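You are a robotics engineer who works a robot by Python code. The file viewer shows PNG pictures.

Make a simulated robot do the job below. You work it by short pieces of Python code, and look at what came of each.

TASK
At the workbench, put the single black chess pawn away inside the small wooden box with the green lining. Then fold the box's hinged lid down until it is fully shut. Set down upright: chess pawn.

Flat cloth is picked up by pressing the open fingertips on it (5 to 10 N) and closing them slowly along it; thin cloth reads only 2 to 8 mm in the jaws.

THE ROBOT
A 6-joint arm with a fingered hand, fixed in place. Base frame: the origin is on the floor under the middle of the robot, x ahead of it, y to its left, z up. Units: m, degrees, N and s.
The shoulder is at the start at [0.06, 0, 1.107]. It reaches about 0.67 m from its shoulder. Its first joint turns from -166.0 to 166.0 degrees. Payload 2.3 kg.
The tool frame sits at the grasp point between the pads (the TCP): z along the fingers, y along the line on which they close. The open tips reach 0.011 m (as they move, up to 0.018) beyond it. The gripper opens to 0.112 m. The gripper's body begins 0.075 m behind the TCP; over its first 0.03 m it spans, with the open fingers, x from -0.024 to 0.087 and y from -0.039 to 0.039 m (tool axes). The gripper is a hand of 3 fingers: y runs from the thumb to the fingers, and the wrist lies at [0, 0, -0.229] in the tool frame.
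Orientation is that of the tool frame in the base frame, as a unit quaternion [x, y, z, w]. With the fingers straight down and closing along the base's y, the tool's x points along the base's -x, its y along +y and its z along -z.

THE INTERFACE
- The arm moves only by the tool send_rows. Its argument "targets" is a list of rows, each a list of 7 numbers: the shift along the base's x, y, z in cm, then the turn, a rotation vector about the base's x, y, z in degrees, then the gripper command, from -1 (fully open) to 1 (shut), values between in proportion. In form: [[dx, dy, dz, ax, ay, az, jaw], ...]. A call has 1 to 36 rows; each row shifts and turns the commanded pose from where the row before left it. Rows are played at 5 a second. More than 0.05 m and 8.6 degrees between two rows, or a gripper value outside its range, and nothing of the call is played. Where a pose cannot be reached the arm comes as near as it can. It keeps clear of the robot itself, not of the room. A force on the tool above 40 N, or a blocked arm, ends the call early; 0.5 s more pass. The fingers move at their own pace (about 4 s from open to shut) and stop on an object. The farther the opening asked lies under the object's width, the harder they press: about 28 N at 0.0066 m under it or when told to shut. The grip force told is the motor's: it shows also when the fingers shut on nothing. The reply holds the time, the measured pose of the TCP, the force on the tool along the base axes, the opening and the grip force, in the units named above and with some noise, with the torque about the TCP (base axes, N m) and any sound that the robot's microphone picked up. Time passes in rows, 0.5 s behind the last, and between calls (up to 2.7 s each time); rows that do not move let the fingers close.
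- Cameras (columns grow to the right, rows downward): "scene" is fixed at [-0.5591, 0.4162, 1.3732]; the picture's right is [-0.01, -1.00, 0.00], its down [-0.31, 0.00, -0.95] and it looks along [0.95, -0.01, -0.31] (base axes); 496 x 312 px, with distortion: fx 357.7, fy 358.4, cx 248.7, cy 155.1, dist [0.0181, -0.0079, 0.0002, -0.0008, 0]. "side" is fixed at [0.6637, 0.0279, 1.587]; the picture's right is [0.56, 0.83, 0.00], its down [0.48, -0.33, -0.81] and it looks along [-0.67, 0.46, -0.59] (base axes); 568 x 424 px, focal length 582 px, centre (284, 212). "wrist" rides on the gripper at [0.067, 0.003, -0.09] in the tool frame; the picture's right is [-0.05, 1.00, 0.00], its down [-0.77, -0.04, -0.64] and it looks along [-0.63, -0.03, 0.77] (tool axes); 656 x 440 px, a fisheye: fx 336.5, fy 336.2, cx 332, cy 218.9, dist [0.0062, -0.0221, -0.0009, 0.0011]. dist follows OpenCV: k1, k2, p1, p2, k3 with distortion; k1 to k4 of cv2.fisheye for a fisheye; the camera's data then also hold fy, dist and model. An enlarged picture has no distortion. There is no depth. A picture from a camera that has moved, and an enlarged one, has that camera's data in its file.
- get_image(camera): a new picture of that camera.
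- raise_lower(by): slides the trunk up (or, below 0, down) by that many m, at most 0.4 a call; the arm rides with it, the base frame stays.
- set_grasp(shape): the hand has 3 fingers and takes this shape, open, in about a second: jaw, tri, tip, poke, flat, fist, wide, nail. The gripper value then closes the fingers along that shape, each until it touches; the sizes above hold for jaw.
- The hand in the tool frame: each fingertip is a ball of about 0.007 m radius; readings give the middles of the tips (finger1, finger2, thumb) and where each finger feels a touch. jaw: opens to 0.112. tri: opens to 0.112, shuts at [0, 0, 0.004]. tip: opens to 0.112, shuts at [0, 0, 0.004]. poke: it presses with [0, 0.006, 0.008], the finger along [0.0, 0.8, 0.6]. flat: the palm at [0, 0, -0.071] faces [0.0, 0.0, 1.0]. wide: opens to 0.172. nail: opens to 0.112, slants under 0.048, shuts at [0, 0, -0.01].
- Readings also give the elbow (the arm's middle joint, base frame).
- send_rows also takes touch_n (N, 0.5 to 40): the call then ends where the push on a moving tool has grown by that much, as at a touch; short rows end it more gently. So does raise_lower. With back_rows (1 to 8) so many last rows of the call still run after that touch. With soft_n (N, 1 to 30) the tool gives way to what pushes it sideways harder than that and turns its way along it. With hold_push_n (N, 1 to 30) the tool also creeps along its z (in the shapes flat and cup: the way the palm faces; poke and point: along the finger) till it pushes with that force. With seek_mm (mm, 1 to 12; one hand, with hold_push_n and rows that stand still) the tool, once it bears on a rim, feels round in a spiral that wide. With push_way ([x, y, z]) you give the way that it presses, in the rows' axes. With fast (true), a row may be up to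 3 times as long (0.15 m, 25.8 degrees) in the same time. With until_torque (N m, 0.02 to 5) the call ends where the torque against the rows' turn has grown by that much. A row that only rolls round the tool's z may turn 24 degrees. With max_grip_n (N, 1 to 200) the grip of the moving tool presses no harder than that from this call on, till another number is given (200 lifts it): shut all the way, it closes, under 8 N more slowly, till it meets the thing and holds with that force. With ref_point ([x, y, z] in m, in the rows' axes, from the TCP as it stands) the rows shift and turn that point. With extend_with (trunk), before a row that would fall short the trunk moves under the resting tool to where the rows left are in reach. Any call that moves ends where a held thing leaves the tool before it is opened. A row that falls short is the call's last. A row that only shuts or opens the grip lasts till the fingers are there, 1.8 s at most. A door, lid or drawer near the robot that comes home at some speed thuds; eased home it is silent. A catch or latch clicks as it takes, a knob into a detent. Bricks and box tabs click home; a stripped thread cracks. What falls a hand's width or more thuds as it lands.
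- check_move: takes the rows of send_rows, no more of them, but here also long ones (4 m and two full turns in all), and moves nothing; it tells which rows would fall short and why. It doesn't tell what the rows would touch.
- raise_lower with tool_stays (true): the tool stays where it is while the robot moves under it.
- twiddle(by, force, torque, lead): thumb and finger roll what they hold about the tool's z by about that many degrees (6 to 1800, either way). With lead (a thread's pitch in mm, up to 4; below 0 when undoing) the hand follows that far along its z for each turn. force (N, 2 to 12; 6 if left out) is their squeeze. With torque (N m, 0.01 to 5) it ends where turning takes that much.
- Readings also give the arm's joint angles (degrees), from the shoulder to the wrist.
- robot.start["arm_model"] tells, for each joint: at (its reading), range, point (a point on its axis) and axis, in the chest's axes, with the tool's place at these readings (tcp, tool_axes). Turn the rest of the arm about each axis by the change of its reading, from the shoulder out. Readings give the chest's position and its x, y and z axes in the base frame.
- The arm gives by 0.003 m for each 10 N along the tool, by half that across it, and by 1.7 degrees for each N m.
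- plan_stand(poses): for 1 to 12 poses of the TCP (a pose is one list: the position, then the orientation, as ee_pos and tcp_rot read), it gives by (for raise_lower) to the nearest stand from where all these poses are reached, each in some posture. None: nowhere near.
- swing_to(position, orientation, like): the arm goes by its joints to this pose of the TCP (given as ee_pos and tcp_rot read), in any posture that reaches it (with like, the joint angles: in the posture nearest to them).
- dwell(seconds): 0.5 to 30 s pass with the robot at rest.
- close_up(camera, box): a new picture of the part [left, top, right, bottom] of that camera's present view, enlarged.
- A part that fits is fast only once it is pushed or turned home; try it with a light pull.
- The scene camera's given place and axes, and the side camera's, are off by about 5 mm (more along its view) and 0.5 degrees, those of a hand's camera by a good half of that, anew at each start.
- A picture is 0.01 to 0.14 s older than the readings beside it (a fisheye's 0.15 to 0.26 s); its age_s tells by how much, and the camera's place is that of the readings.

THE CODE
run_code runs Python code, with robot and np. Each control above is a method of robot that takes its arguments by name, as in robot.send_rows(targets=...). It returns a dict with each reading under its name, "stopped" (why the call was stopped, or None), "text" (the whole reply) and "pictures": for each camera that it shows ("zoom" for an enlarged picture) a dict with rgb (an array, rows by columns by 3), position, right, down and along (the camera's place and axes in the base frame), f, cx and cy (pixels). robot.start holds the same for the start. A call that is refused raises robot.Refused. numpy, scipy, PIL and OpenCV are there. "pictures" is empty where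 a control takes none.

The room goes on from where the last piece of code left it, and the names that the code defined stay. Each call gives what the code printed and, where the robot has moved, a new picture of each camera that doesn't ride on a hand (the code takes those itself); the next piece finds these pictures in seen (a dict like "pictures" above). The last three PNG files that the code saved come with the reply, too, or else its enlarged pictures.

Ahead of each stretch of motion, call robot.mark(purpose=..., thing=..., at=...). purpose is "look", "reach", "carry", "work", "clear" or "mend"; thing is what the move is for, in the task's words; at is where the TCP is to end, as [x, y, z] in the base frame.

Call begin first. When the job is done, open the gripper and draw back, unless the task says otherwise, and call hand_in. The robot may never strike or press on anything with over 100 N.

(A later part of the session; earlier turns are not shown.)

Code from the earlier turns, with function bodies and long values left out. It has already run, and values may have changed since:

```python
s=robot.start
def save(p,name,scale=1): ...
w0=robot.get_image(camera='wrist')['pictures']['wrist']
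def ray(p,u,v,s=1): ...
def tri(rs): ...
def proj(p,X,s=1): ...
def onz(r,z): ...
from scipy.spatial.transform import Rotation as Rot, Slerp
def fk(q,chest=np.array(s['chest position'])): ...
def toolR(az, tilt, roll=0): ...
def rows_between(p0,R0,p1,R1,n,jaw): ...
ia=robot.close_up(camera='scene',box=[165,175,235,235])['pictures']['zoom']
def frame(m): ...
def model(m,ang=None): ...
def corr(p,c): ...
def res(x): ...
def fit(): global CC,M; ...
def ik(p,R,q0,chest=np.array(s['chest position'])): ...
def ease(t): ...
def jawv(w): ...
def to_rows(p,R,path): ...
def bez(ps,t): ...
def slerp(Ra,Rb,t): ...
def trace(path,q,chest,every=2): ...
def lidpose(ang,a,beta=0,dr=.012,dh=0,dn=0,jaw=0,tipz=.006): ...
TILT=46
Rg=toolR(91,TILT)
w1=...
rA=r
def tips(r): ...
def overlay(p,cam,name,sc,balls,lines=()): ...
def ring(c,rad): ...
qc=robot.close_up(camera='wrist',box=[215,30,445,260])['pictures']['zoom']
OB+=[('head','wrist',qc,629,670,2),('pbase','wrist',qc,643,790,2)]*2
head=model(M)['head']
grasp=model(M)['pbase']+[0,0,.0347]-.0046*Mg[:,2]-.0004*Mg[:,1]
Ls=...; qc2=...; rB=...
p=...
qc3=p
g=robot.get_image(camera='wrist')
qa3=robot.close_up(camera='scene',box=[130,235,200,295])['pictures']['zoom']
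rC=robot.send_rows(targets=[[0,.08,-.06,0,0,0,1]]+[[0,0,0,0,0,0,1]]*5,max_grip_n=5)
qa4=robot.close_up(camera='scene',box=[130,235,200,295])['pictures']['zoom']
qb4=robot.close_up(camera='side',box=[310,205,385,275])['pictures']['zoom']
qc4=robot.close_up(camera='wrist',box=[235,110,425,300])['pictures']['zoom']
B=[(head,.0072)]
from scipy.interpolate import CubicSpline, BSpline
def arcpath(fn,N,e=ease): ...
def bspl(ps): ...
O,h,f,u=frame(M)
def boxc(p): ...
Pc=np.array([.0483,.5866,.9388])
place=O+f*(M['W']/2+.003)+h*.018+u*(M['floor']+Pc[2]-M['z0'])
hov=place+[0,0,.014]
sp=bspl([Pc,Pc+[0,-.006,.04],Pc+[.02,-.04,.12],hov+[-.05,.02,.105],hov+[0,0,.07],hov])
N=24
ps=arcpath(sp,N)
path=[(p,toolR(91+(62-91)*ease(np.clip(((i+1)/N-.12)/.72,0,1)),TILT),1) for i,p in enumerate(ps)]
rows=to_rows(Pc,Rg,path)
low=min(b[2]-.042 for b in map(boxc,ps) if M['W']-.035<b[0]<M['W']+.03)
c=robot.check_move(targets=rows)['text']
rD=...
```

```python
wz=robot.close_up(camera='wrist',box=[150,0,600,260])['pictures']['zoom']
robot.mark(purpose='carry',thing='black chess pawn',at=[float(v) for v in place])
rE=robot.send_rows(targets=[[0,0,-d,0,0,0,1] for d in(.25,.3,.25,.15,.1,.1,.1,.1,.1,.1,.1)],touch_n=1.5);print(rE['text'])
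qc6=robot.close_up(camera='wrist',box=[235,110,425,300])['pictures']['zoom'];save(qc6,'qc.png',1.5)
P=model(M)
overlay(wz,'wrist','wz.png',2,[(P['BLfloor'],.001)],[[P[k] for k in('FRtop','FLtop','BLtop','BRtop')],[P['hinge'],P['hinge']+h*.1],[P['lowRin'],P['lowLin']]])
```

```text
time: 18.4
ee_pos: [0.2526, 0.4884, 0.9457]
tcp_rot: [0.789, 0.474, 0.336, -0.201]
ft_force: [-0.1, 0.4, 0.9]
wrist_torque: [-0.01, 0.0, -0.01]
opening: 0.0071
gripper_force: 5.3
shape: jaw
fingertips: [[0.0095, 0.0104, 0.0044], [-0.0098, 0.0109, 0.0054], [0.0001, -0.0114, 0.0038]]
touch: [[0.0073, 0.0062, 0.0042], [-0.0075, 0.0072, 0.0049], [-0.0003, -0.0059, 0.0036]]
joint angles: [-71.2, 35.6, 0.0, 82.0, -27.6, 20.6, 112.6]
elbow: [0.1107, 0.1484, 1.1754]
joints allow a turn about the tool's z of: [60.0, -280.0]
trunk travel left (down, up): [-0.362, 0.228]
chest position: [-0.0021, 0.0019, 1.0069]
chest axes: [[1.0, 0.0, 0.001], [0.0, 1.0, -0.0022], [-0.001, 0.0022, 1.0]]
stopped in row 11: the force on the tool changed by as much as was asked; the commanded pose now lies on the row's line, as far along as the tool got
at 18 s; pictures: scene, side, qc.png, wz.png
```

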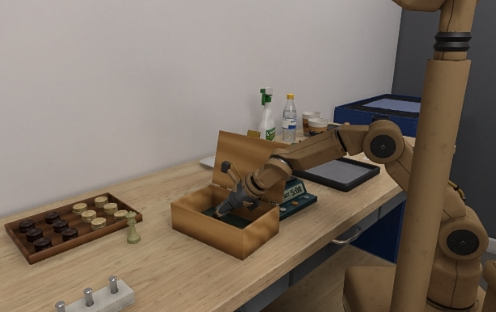

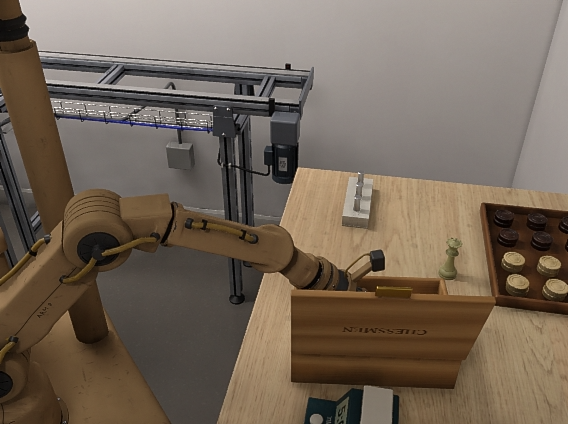

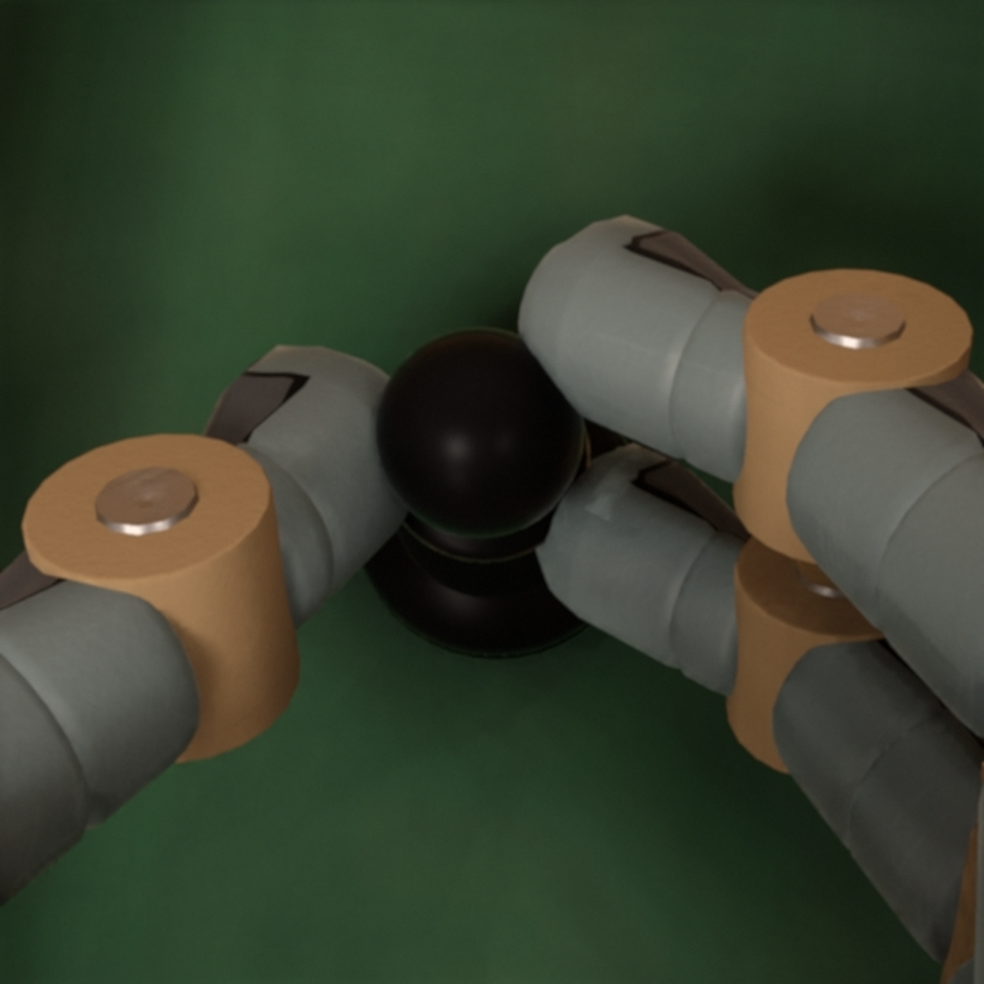

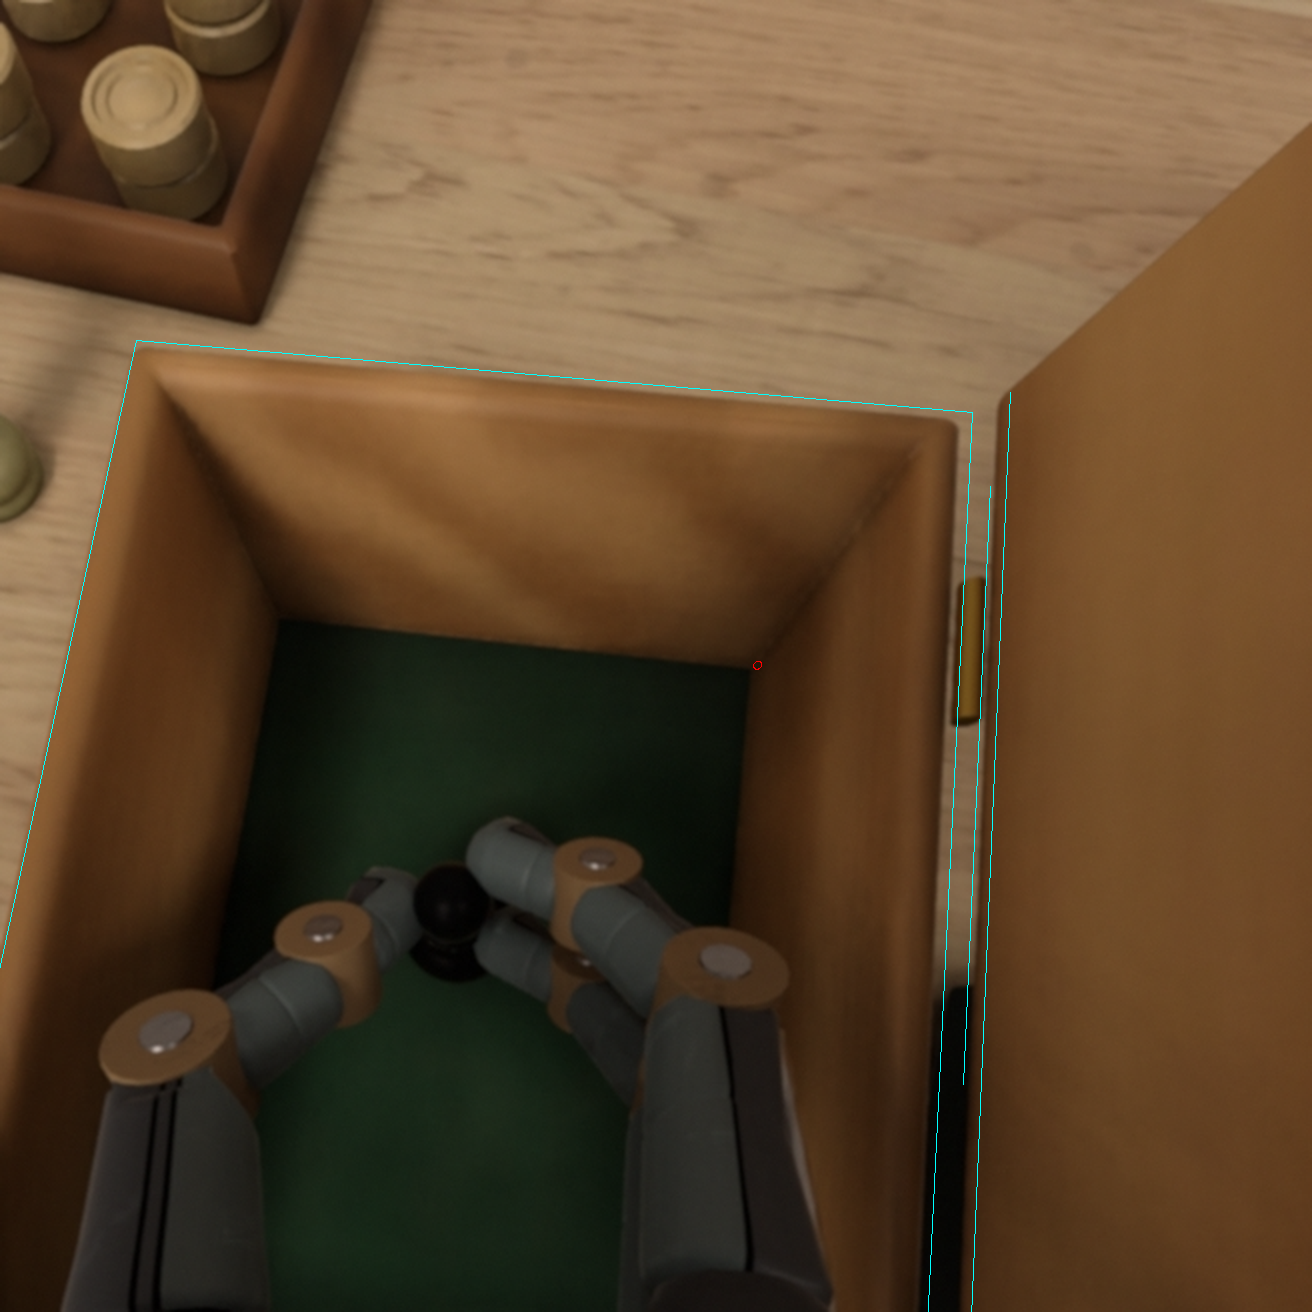

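```python
OB+=[('FLtop','wrist',wz,136,346,2),('BLtop','wrist',wz,960,420,2),('BLfloor','wrist',wz,750,669,2),('lowLin','wrist',wz,1002,398,2)]
fit();O,h,f,u=frame(M);P=model(M)
Rd=Rot.from_quat(rD['tcp_rot'])
for nm,uv,xx in(('fDIP',(597,860),.0175),('fPIP',(726,962),.0185),('tDIP',(323,928),.008),('tPIP',(165,1031),.009)):
    o,d=ray(corr(wz,CC['wrist']),*uv,2);o=Rd.inv().apply(o-rD['ee_pos']);d=Rd.inv().apply(d);print(nm,o+d*(xx-o[0])/d[0])
print('hinge barrel',boxc(tri([ray(corr(wz,CC['wrist']),968,650,2),ray(corr(ia,CC['scene']),921,157,2.5)])[0]))
def hand_spheres(w):
    S=[];yt=w/2+.007
    for x,sg in((.0098,1),(-.0098,1),(0,-1)):
        J=[np.array([x,sg*y,z]) for y,z in((.022,-.072),(.034+.45*(yt-.011),-.03),(.021+.8*(yt-.011),-.009),(yt,.004))];rad=[.009,.0105,.009,.007]
        for k in range(3):
            for t in np.linspace(0,1,5): S.append((J[k]*(1-t)+J[k+1]*t,rad[k]*(1-t)+rad[k+1]*t,('f1','f2','th')[[.0098,-.0098,0].index(x)]+str(k)))
    for y in(-.017,0,.017):
        for z in(-.088,-.1): S.append((np.array([0,y,z]),.025,'body'))
    for z in np.linspace(-.125,-.229,6): S.append((np.array([0,0,z]),.032 if z>-.18 else .042,'wrist'))
    S.append((np.array([.072,0,-.095]),.022,'cam'))
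    for z in(-.09,-.1,-.114): S.append((np.array([-.035,0,z]),.011,'block'))
    return S
def sdbox(p,lo,hi):
    q=np.maximum(np.array(lo)-p,p-np.array(hi));return np.linalg.norm(np.maximum(q,0),axis=1)+np.minimum(q.max(axis=1),0)
def clear(p,R,w,ang,skip=()):
    S=[a for a in hand_spheres(w) if a[2] not in skip];X=p+R.apply(np.array([a[0] for a in S]));rad=np.array([a[1] for a in S])
    b=(X-O)@np.c_[f,h,u];L,W,H,t=M['L']/2,M['W'],M['H'],M['wall']
    a=np.radians(ang);r=f*np.cos(a)+u*np.sin(a);n=-f*np.sin(a)+u*np.cos(a);l=(X-P['hinge'])@np.c_[r,h,n];nc=M['n0']+M['th']/2
    D={'front':sdbox(b,[W-t,-L,0],[W,L,H]),'back':sdbox(b,[0,-L,0],[t,L,H]),'right':sdbox(b,[0,-L,0],[W,-L+t,H]),'table':b[:,2],
       'lid':sdbox(l,[M['r0'],-L,M['n0']],[M['r1'],L,M['n0']+M['th']]),'tab':sdbox(l,[M['r1'],-.02,nc-.002],[M['r1']+M['tl'],.02,nc+.002])}
    return {k:(round(float((v-rad).min()*1000),1),S[int((v-rad).argmin())][2]) for k,v in D.items() if (v-rad).min()<.03}
def aof(t): return 27+15*t/105
chest=np.array(rE['chest position']);q=rE['joint angles']
for t in (105,90,70,50,30,15,5,0):
    p,R,_=lidpose(t,aof(t),6,dr=.0115,dh=-.004,tipz=.004);q,e=ik(p,R,q,chest)
    print(t,p,q.round(0),round(e,1),clear(p,R,.013,t))
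```

```text
{'bx': 0.3028, 'by': 0.4274, 'yaw': 52.8071, 'L': 0.2294, 'W': 0.1493, 'z0': 0.8996, 'H': 0.0733, 'wall': 0.0085, 'floor': 0.0084, 'hf': -0.0031, 'hz': 0.0007, 'ang': 105.0964, 'r0': 0.0031, 'r1': 0.1527, 'n0': -0.0004, 'th': 0.0084, 'tl': 0.0157, 'px': 0.0479, 'py': 0.5899, 'ph': 0.0391}
{'scene': array([ 0.0008,  0.0003, -0.0022, -0.3408, -0.2174,  0.0399]), 'side': array([ 0.0011,  0.0018,  0.0043, -0.1682,  0.0989, -0.0254]), 'wrist': array([ 0.0019,  0.0011, -0.0041,  0.0844, -0.1749, -0.3595])} rms 0.48306973728870206 2.104291288691099
fDIP [ 0.0175  0.0226 -0.0093]
fPIP [ 0.0185  0.0337 -0.0351]
tDIP [ 0.008  -0.0208 -0.0117]
tPIP [ 0.009  -0.0376 -0.0348]
hinge barrel [-0.001   0.0696  0.9752]
105 [0.3387 0.3915 1.1337] [-44.  22.   0.  58.  10.  65.  61.] 0.0 {'lid': (2.8, 'f22'), 'tab': (4.4, 'f22')}
90 [0.3044 0.4174 1.1403] [-59.  21.   0.  57. -15.  61.  77.] 0.0 {'lid': (2.7, 'f22'), 'tab': (4.4, 'th2')}
70 [0.2587 0.4519 1.1316] [-78.  26.   0.  53. -49.  66.  91.] 0.0 {'lid': (2.6, 'f22'), 'tab': (4.4, 'th2')}
50 [0.2182 0.4825 1.1038] [-91.  37.   0.  48. -75.  76.  93.] 0.0 {'lid': (2.6, 'f22'), 'tab': (4.4, 'th2')}
30 [0.1878 0.5054 1.0604] [-99.  51.   0.  44. -94.  83.  91.] 0.0 {'lid': (2.5, 'f22'), 'tab': (4.4, 'th2')}
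15 [0.1738 0.516  1.0207] [-102.   61.    0.   42. -106.   87.   88.] 0.0 {'front': (24.3, 'th1'), 'lid': (2.5, 'f22'), 'tab': (4.4, 'th2')}
5 [0.1692 0.5193 0.9923] [-103.   67.    0.   42. -113.   89.   86.] 0.0 {'front': (6.8, 'th2'), 'right': (26.3, 'block'), 'lid': (2.5, 'f22'), 'tab': (4.4, 'f22')}
0 [0.1685 0.5199 0.9778] [-103.   70.    0.   43. -116.   90.   86.] 0.0 {'front': (5.4, 'th2'), 'right': (16.3, 'block'), 'lid': (2.5, 'f22'), 'tab': (4.4, 'th2')}
at 18 s; pictures: none, as the robot has not moved
```

```python
Pe=np.array([.2523,.4885,.9459]);Re=toolR(62,TILT);ze=Re.as_matrix()[:,2]
up=Pe-ze*.03+u*.045
N=7;jo=jawv(.032)
path=[(Pe,Re,jo),(Pe,Re,jo)]+[(bez([Pe,Pe-ze*.022+u*.008,up],ease((i+1)/N)),Re,jo) for i in range(N)]
rows=to_rows(Pe,Re,path)
for p,R,j in path[1::2]: print(boxc(p),clear(p,R,.032,M['ang']))
c=robot.check_move(targets=rows)['text'];print(c)
if c.startswith('every row'):
    robot.mark(purpose='clear',thing='black chess pawn',at=[float(v) for v in up])
    rF=robot.send_rows(targets=rows);print(rF['text'])
    qa7=robot.close_up(camera='scene',box=[180,170,260,235])['pictures']['zoom'];save(qa7,'qa.png',2)
    qc7=robot.close_up(camera='wrist',box=[225,70,435,280])['pictures']['zoom'];save(qc7,'qc.png',1.5)
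```

```text
9 rows, max 1.48 cm 0.0 deg
[0.0772 0.0181 0.9459] {'front': (17.7, 'th0'), 'back': (14.7, 'f20'), 'right': (22.2, 'block'), 'table': (29.5, 'f22'), 'lid': (29.0, 'f10')}
[0.0763 0.0123 0.9559] {'front': (18.9, 'th0'), 'back': (13.8, 'f20'), 'right': (25.0, 'block'), 'lid': (26.4, 'f20')}
[0.0747 0.0028 0.9812] {'back': (21.3, 'f20'), 'lid': (27.8, 'f20')}
[ 0.0739 -0.0025  1.0071] {}
every row is in reach
fingertips at the last pose, as now bent (base frame): [[0.255, 0.473, 1.016], [0.25, 0.461, 1.001], [0.233, 0.476, 1.01]]
time: 21.6
ee_pos: [0.2408, 0.4701, 1.0138]
tcp_rot: [0.789, 0.474, 0.336, -0.201]
ft_force: [0.4, 0.4, -0.6]
wrist_torque: [-0.03, 0.0, 0.0]
opening: 0.0303
gripper_force: 0.1
shape: jaw
fingertips: [[0.0096, 0.0228, 0.0044], [-0.01, 0.0234, 0.0052], [0.0, -0.0234, 0.0054]]
joint angles: [-71.8, 25.7, 0.0, 79.9, -23.4, 33.9, 101.1]
elbow: [0.0987, 0.1203, 1.2009]
joints allow a turn about the tool's z of: [70.0, -270.0]
trunk travel left (down, up): [-0.362, 0.228]
chest position: [-0.002, 0.0018, 1.0069]
chest axes: [[1.0, 0.0, 0.0009], [0.0, 1.0, -0.0022], [-0.0009, 0.0022, 1.0]]
at 22 s; pictures: scene, side, qa.png, qc.png
```

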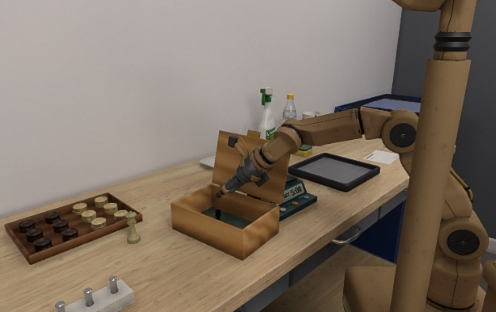

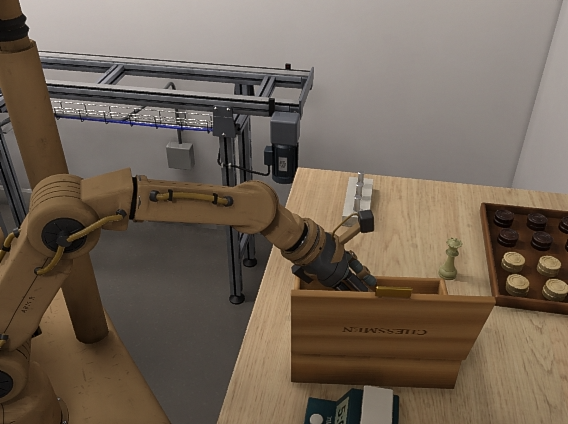

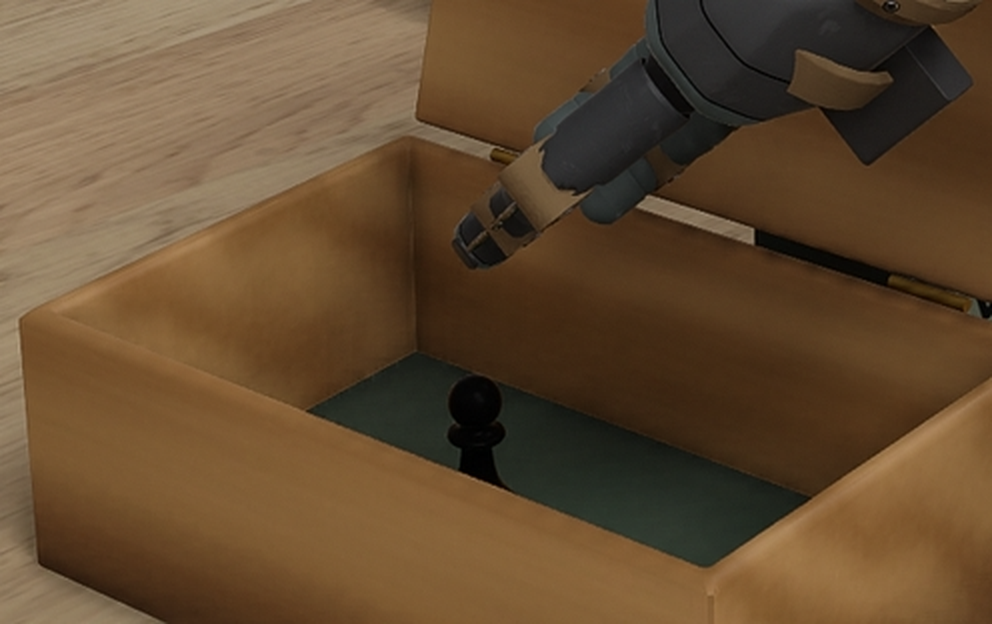

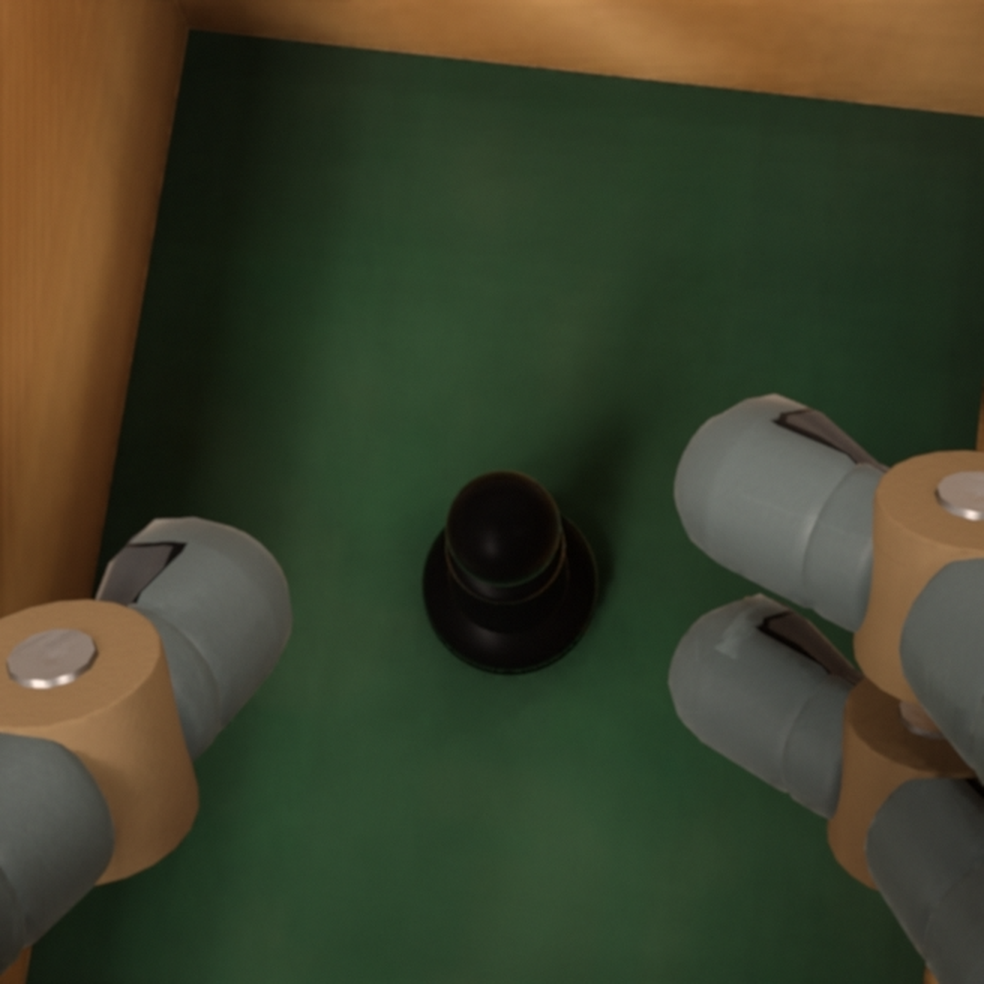

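```python
LP=lambda t,**k: lidpose(t,aof(t),6,**{**dict(dr=.0115,dh=-.004,tipz=.004),**k})
pt,Rt,_=LP(M['ang']);zt=Rt.as_matrix()[:,2]
def B3(ff,hh,z): return O+f*ff+h*hh+u*(z-O[2])
print(boxc(up),boxc(pt))
sp=bspl([up,B3(.062,-.012,1.07),B3(.015,-.035,1.165),B3(-.05,-.036,1.17),pt])
N=18
ps=arcpath(sp,N)
pathL=[(p,slerp(Re,Rt,ease(min(1,(i+1)/(N-2)))),jo if i<N-3 else jawv(.02)) for i,p in enumerate(ps)]
rowsL=to_rows(up,Re,pathL);trace(pathL,rF['joint angles'],chest)
for p,R,j in pathL: print(boxc(p),clear(p,R,(1-j)*.056,M['ang']))
print(robot.check_move(targets=rowsL)['text'])
```

```text
[ 0.0737 -0.0032  1.0117] [-0.0506 -0.007   1.1336]
18 rows, max 2.01 cm 1.86 deg
0 [0.2423 0.4689 1.0138] [-72.  26.   0.  79. -23.  35. 100.] 0.0
2 [0.2436 0.4649 1.029 ] [-71.  25.   0.  78. -20.  37.  97.] 0.0
4 [0.2469 0.4566 1.0552] [-69.  22.   0.  75. -16.  42.  92.] 0.0
6 [0.2534 0.4436 1.0877] [-66.  19.   0.  72. -11.  48.  86.] 0.0
8 [0.2646 0.4257 1.1212] [-61.  17.   0.  67.  -7.  56.  80.] 0.0
10 [0.2822 0.4041 1.1491] [-55.  16.   0.  62.  -2.  64.  73.] 0.0
12 [0.3081 0.3841 1.1611] [-48.  17.   0.  58.   3.  69.  65.] 0.0
14 [0.3304 0.3838 1.1474] [-44.  20.   0.  58.   8.  68.  62.] 0.0
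16 [0.3381 0.3902 1.1353] [-44.  22.   0.  58.  10.  65.  61.] 0.0
17 [0.3389 0.3913 1.1336] [-44.  22.   0.  58.  10.  65.  61.] 0.0
[ 0.0733 -0.0035  1.0138] {}
[ 0.072  -0.0044  1.0198] {}
[ 0.0698 -0.0059  1.029 ] {}
[ 0.0666 -0.008   1.041 ] {}
[ 0.0622 -0.0105  1.0552] {}
[ 0.0564 -0.0136  1.071 ] {}
[ 0.0491 -0.017   1.0877] {'lid': (28.6, 'f20')}
[ 0.0402 -0.0207  1.1047] {'lid': (24.0, 'f20')}
[ 0.0295 -0.0244  1.1212] {'lid': (17.6, 'f20'), 'tab': (25.6, 'f10')}
[ 0.0168 -0.028   1.1364] {'lid': (13.6, 'f20'), 'tab': (21.6, 'f11')}
[ 0.0023 -0.0311  1.1491] {'lid': (14.7, 'f21'), 'tab': (18.1, 'f11')}
[-0.0138 -0.0327  1.158 ] {'lid': (15.8, 'f22'), 'tab': (14.8, 'f22')}
[-0.0303 -0.0314  1.1611] {'lid': (17.6, 'f22'), 'tab': (8.9, 'f22')}
[-0.0428 -0.0254  1.1559] {'lid': (16.1, 'f22'), 'tab': (5.6, 'f22')}
[-0.0483 -0.0181  1.1474] {'lid': (13.1, 'f22'), 'tab': (8.1, 'f22')}
[-0.0501 -0.0121  1.1401] {'lid': (7.0, 'f22'), 'tab': (5.8, 'f22')}
[-0.0505 -0.0083  1.1353] {'lid': (6.1, 'f22'), 'tab': (7.4, 'f22')}
[-0.0506 -0.007   1.1336] {'lid': (6.1, 'f22'), 'tab': (7.9, 'f22')}
every row is in reach
fingertips at the last pose, as now bent (base frame): [[0.364, 0.388, 1.13], [0.352, 0.379, 1.116], [0.321, 0.406, 1.139]]
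at 22 s; pictures: scene, side
```

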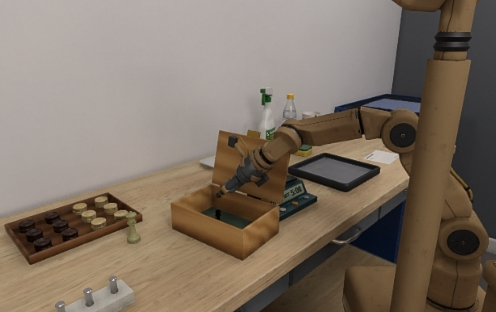

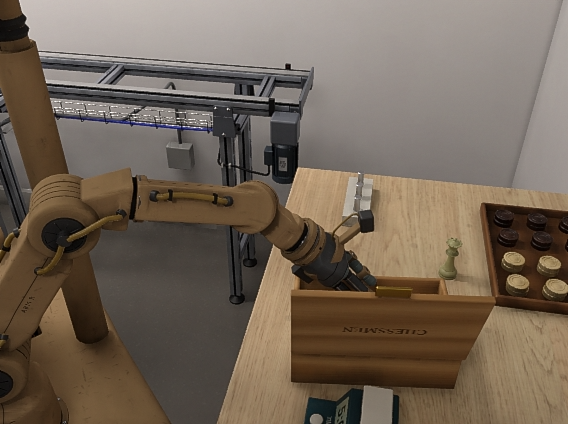

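```python
sp=bspl([up,B3(.064,-.012,1.07),B3(.02,-.040,1.172),B3(-.053,-.044,1.176),pt])
N=18
ps=arcpath(sp,N)
pathL=[(p,slerp(Re,Rt,ease(min(1,(i+1)/(N-2)))),jo if i<N-3 else jawv(.02)) for i,p in enumerate(ps)]
rowsL=to_rows(up,Re,pathL)
for p,R,j in pathL[8:]: print(boxc(p),clear(p,R,(1-j)*.056,M['ang']))
c=robot.check_move(targets=rowsL)['text'];print(c)
if c.startswith('every row'):
    robot.mark(purpose='reach',thing="box's hinged lid",at=[float(v) for v in pt])
    rG=robot.send_rows(targets=rowsL);print(rG['text'])
    qa8=robot.close_up(camera='scene',box=[220,100,295,155])['pictures']['zoom'];save(qa8,'qa.png',2)
    qb8=robot.close_up(camera='side',box=[330,240,450,340])['pictures']['zoom'];save(qb8,'qb.png',1.7)
    qc8=robot.close_up(camera='wrist',box=[225,100,435,310])['pictures']['zoom']
    def tabl(ang):
        a=np.radians(ang);r=f*np.cos(a)+u*np.sin(a);n=-f*np.sin(a)+u*np.cos(a);nc=M['n0']+M['th']/2
        return [[P['hinge']+r*(M['r1']+M['tl'])+h*hh+n*(nc+nn) for hh,nn in((-.02,-.002),(.02,-.002),(.02,.002),(-.02,.002),(-.02,-.002))]]
    def lidc(X,ang):
        a=np.radians(ang);r=f*np.cos(a)+u*np.sin(a);n=-f*np.sin(a)+u*np.cos(a)
        return (X-P['hinge'])@np.c_[r,h,n]-[M['r1'],0,M['n0']+M['th']/2]
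    overlay(qc8,'wrist','qc.png',1.5,[(t,.007) for t in tips(rG)],tabl(M['ang']))
    print(lidc(tips(rG),M['ang']))
```

```text
18 rows, max 2.13 cm 1.86 deg
[ 0.0297 -0.0285  1.1284] {'lid': (20.0, 'f20'), 'tab': (29.3, 'f10')}
[ 0.0162 -0.033   1.1443] {'lid': (19.5, 'f21'), 'tab': (26.9, 'f11')}
[ 0.0003 -0.0369  1.157 ] {'lid': (20.5, 'f21'), 'tab': (24.8, 'f12')}
[-0.0175 -0.0388  1.1652] {'lid': (21.6, 'f22'), 'tab': (20.1, 'f22')}
[-0.035  -0.036   1.1655] {'lid': (23.1, 'f22'), 'tab': (15.8, 'f22')}
[-0.0458 -0.0279  1.1574] {'lid': (18.9, 'f22'), 'tab': (9.7, 'f22')}
[-0.0497 -0.0194  1.1479] {'lid': (14.5, 'f22'), 'tab': (9.4, 'f22')}
[-0.0506 -0.0127  1.1402] {'lid': (7.5, 'f22'), 'tab': (6.2, 'f22')}
[-0.0507 -0.0085  1.1353] {'lid': (6.2, 'f22'), 'tab': (7.5, 'f22')}
[-0.0506 -0.007   1.1336] {'lid': (6.1, 'f22'), 'tab': (7.9, 'f22')}
every row is in reach
fingertips at the last pose, as now bent (base frame): [[0.364, 0.387, 1.13], [0.352, 0.379, 1.116], [0.321, 0.406, 1.139]]
time: 25.6
ee_pos: [0.3394, 0.3917, 1.1349]
tcp_rot: [0.818, 0.371, 0.291, -0.328]
ft_force: [-0.6, -0.7, -0.6]
wrist_torque: [0.0, -0.01, -0.04]
opening: 0.0206
gripper_force: 0.0
shape: jaw
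fingertips: [[0.0105, 0.0169, 0.0044], [-0.0099, 0.0157, 0.0046], [-0.0004, -0.0181, 0.0037]]
joint angles: [-43.6, 21.4, 0.0, 58.9, 10.9, 64.3, 60.4]
elbow: [0.142, 0.0792, 1.2087]
joints allow a turn about the tool's z of: [110.0, -230.0]
trunk travel left (down, up): [-0.362, 0.228]
chest position: [0.0, 0.0023, 1.0076]
chest axes: [[1.0, 0.0, 0.0006], [0.0, 1.0, -0.002], [-0.0006, 0.002, 1.0]]
[[ 0.0193  0.0052  0.0165]
 [ 0.004  -0.0083  0.0154]
 [ 0.0139 -0.0053 -0.0182]]
at 26 s; pictures: scene, side, qa.png, qb.png, qc.png
```

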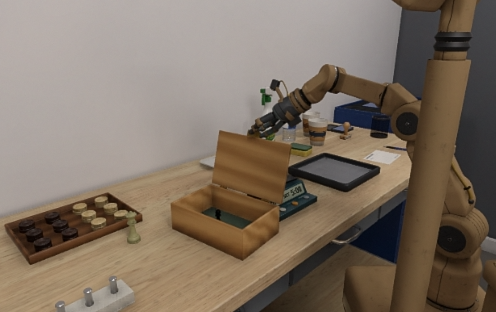

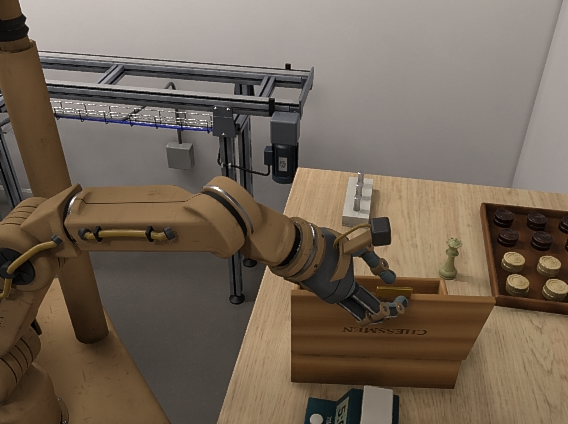

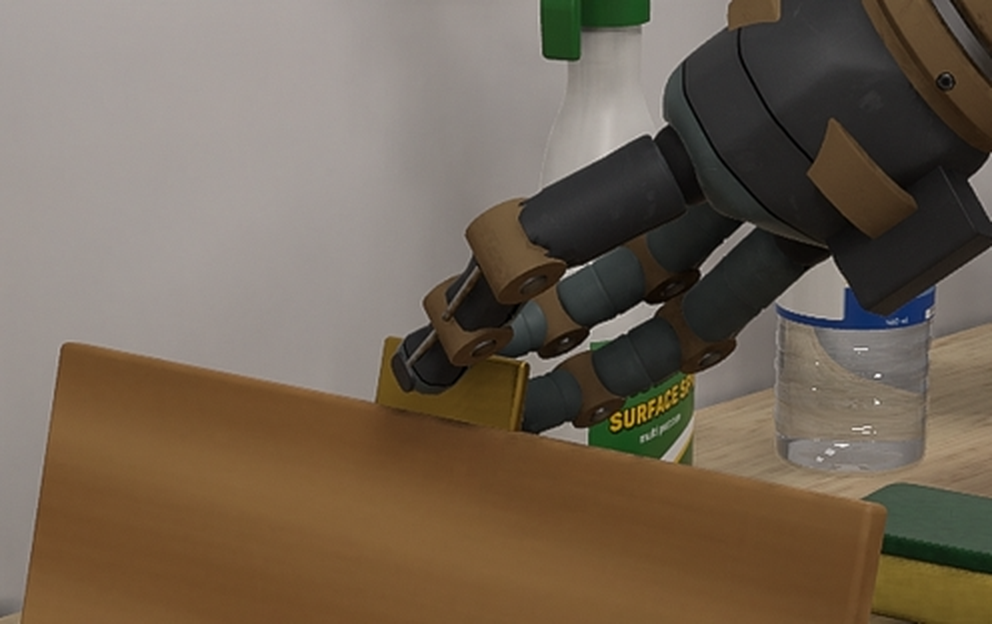

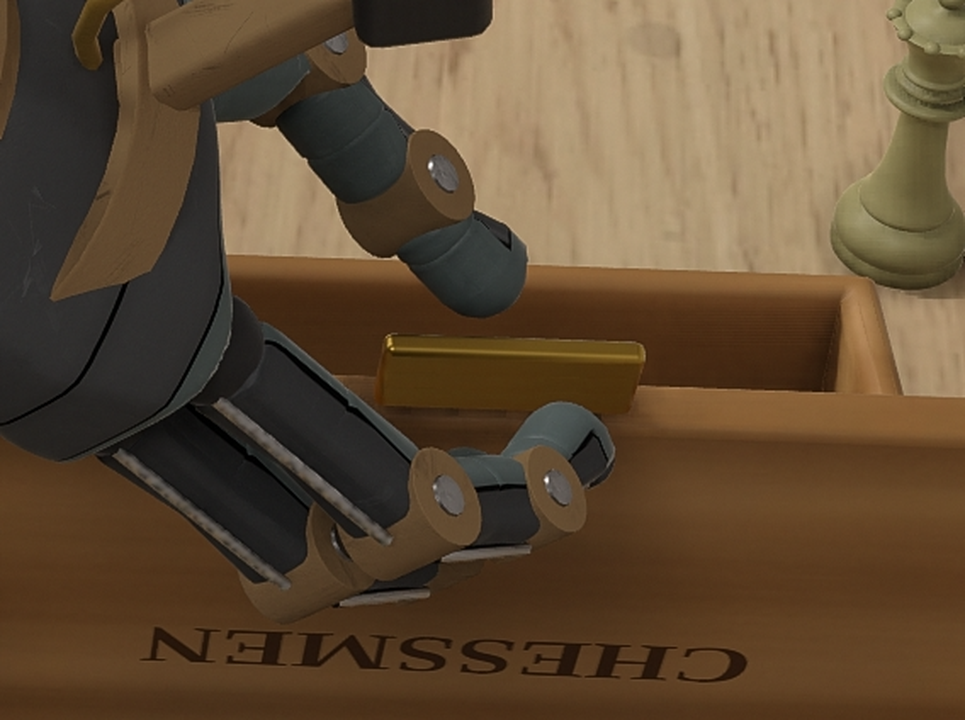

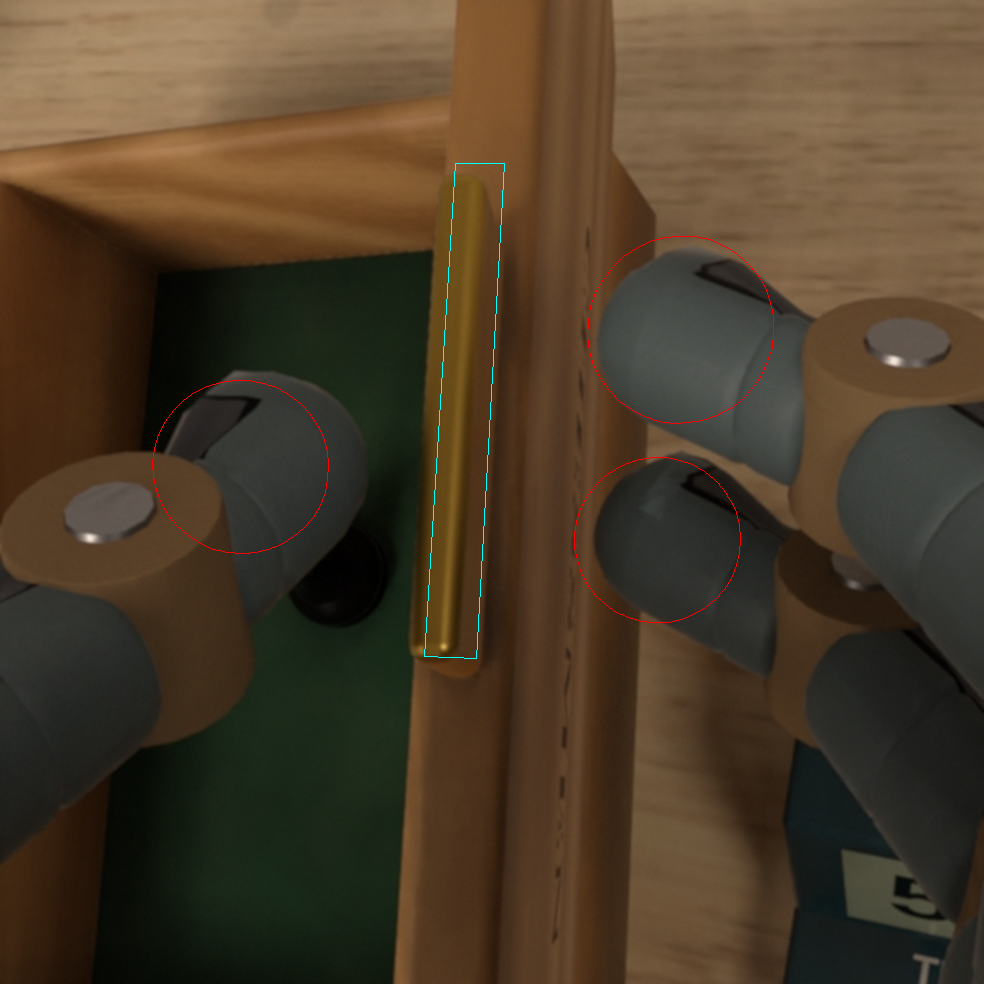

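```python
N=22;jc=jawv(.0135)
angs=[M['ang']+(25-M['ang'])*ease((i+1)/N) for i in range(N)]
pathC=[LP(t,dr=float(np.interp(t,[88,105],[.0065,.0115])),jaw=jc) for t in angs]
rowsC=to_rows(pt,Rt,pathC)
c=robot.check_move(targets=rowsC)['text'];print(c)
if c.startswith('every row'):
    robot.mark(purpose='work',thing="box's hinged lid",at=[float(v) for v in LP(-1)[0]])
    rH=robot.send_rows(targets=rowsC);print(rH['text'])
    qa9=robot.close_up(camera='scene',box=[150,150,300,265])['pictures']['zoom']
    qb9=robot.close_up(camera='side',box=[270,215,490,400])['pictures']['zoom']
    qc9=robot.close_up(camera='wrist',box=[225,100,435,310])['pictures']['zoom']
    BL=[[P[k] for k in('FLbot','FRbot','BRbot','BLbot')],[P[k] for k in('FLtop','FRtop','BRtop')]]
    overlay(qa9,'scene','qa.png',2,[],BL);overlay(qb9,'side','qb.png',1.7,[],BL+tabl(25));save(qc9,'qc.png',1.5)
    print(lidc(tips(rH),25))
```

```text
22 rows, max 1.54 cm 5.5 deg
every row is in reach
fingertips at the last pose, as now bent (base frame): [[0.193, 0.514, 1.063], [0.2, 0.497, 1.054], [0.18, 0.512, 1.029]]
time: 30.3
ee_pos: [0.184, 0.5063, 1.046]
tcp_rot: [0.547, 0.595, 0.553, 0.203]
ft_force: [0.2, 1.1, -0.9]
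wrist_torque: [0.01, 0.0, 0.01]
opening: 0.0139
gripper_force: 0.0
shape: jaw
fingertips: [[0.0104, 0.0132, 0.0046], [-0.0098, 0.0138, 0.0049], [-0.0009, -0.0144, 0.0031]]
touch: [-, -, [0.0, -0.0086, 0.0028]]
joint angles: [-99.4, 51.3, 0.0, 49.5, -98.7, 82.8, 94.1]
elbow: [0.0271, 0.1933, 1.1279]
joints allow a turn about the tool's z of: [80.0, -260.0]
trunk travel left (down, up): [-0.362, 0.228]
chest position: [-0.0002, 0.0017, 1.0073]
chest axes: [[1.0, 0.0, 0.0013], [0.0, 1.0, -0.0027], [-0.0013, 0.0027, 1.0]]
[[ 0.0157  0.0014  0.013 ]
 [-0.0019 -0.0085  0.0136]
 [ 0.0081 -0.0081 -0.0143]]
at 30 s; pictures: scene, side, qa.png, qb.png, qc.png
```

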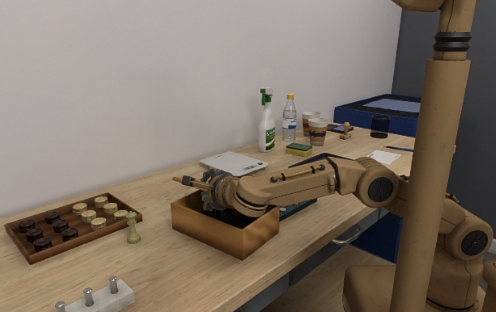

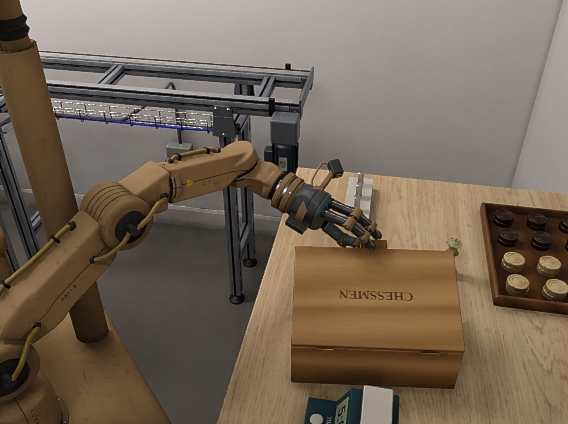

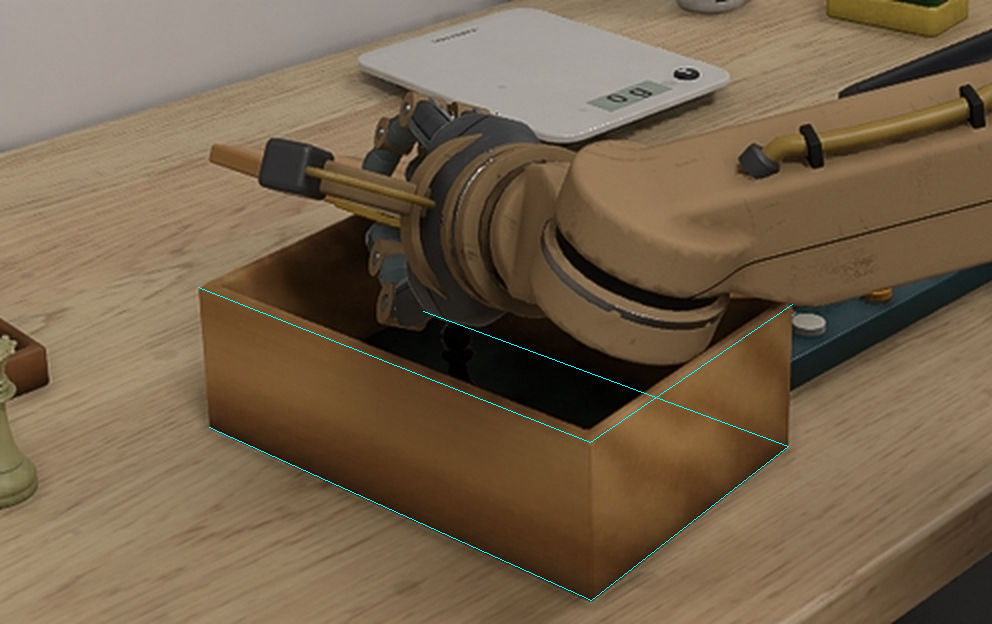

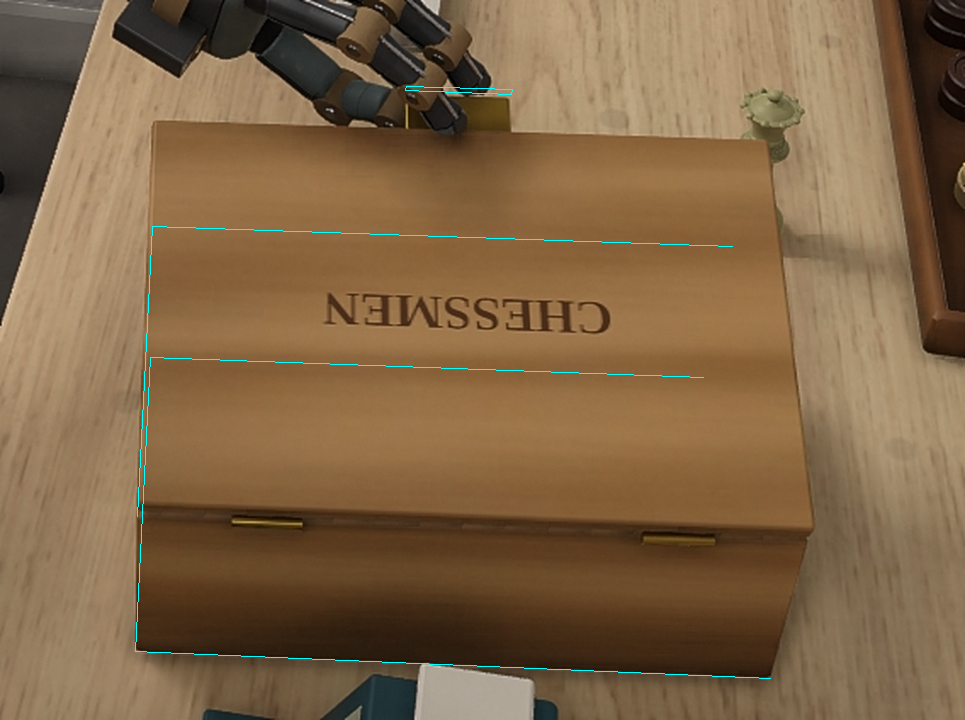

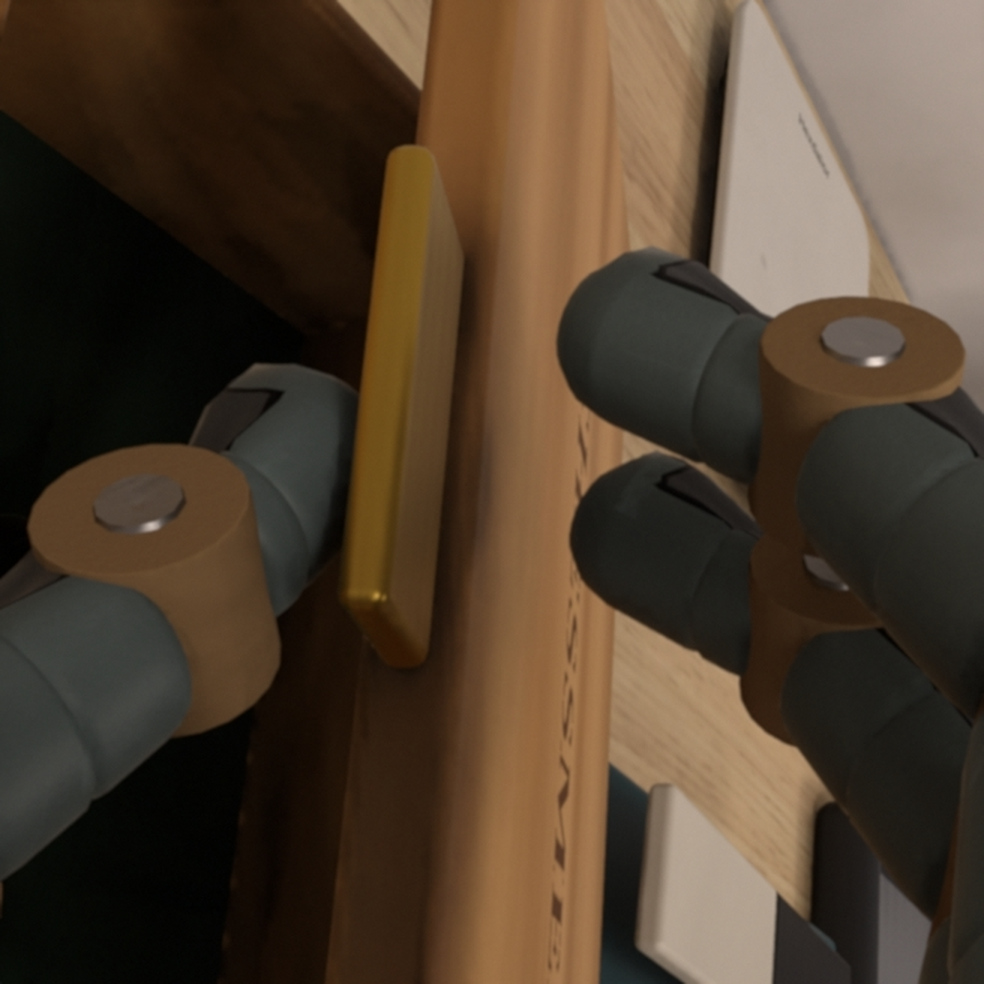

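```python
N=14
angs=[25*(1-ease(((i+1)/N)**.85)) for i in range(N)];print(np.round(angs,1))
pathD=[LP(t,dr=float(np.interp(t,[11,25],[.0108,.0065])),jaw=jc) for t in angs]
rowsD=to_rows(*pathC[-1][:2],pathD)
for (p,R,j),t in list(zip(pathD,angs))[4::2]: print(round(t,1),clear(p,R,.0139,max(0,t-2)))
c=robot.check_move(targets=rowsD)['text'];print(c)
if c.startswith('every row'):
    robot.mark(purpose='work',thing="box's hinged lid",at=[float(v) for v in pathD[-1][0]])
    rI=robot.send_rows(targets=rowsD,touch_n=4);print(rI['text'])
    qa10=robot.close_up(camera='scene',box=[160,170,290,265])['pictures']['zoom']
    qb10=robot.close_up(camera='side',box=[270,235,490,400])['pictures']['zoom']
    qc10=robot.close_up(camera='wrist',box=[185,40,475,370])['pictures']['zoom']
    save(qa10,'qa.png',2);overlay(qb10,'side','qb.png',1.7,[],tabl(0));save(qc10,'qc.png',1.5)
    print(lidc(tips(rI),0))
```

```text
[24.2 22.6 20.5 18.1 15.6 13.  10.5  8.   5.8  3.9  2.3  1.   0.3  0. ]
14 rows, max 0.75 cm 2.62 deg
15.6 {'front': (23.9, 'th1'), 'lid': (4.1, 'th2'), 'tab': (-0.8, 'th2')}
10.5 {'front': (14.5, 'th1'), 'lid': (5.4, 'th2'), 'tab': (-0.9, 'th2')}
5.8 {'front': (7.0, 'th2'), 'right': (27.8, 'block'), 'lid': (5.4, 'th2'), 'tab': (-0.9, 'th2')}
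2.3 {'front': (5.0, 'th2'), 'right': (19.9, 'block'), 'lid': (5.4, 'th2'), 'tab': (-0.9, 'th2')}
0.3 {'front': (4.8, 'th2'), 'right': (16.2, 'block'), 'lid': (3.5, 'f22'), 'tab': (4.1, 'th2')}
every row is in reach
fingertips at the last pose, as now bent (base frame): [[0.169, 0.531, 0.99], [0.179, 0.513, 0.991], [0.171, 0.52, 0.962]]
time: 34.0
ee_pos: [0.1702, 0.5198, 0.9777]
tcp_rot: [0.394, 0.628, 0.569, 0.356]
ft_force: [0.2, 0.3, 0.0]
wrist_torque: [-0.04, -0.04, 0.06]
opening: 0.0142
gripper_force: 0.1
shape: jaw
fingertips: [[0.0104, 0.0132, 0.0046], [-0.0098, 0.0138, 0.0049], [-0.0004, -0.0151, 0.0034]]
joint angles: [-102.7, 68.4, 0.0, 46.5, -116.9, 90.2, 87.7]
elbow: [0.0104, 0.218, 1.0648]
joints allow a turn about the tool's z of: [80.0, -260.0]
trunk travel left (down, up): [-0.362, 0.228]
chest position: [-0.0003, 0.0017, 1.0073]
chest axes: [[1.0, 0.0, 0.0014], [0.0, 1.0, -0.0027], [-0.0014, 0.0027, 1.0]]
heard: thud
[[ 0.0185  0.0034  0.013 ]
 [ 0.0003 -0.0055  0.0136]
 [ 0.0107 -0.0051 -0.015 ]]
at 34 s; pictures: scene, side, qa.png, qb.png, qc.png
```

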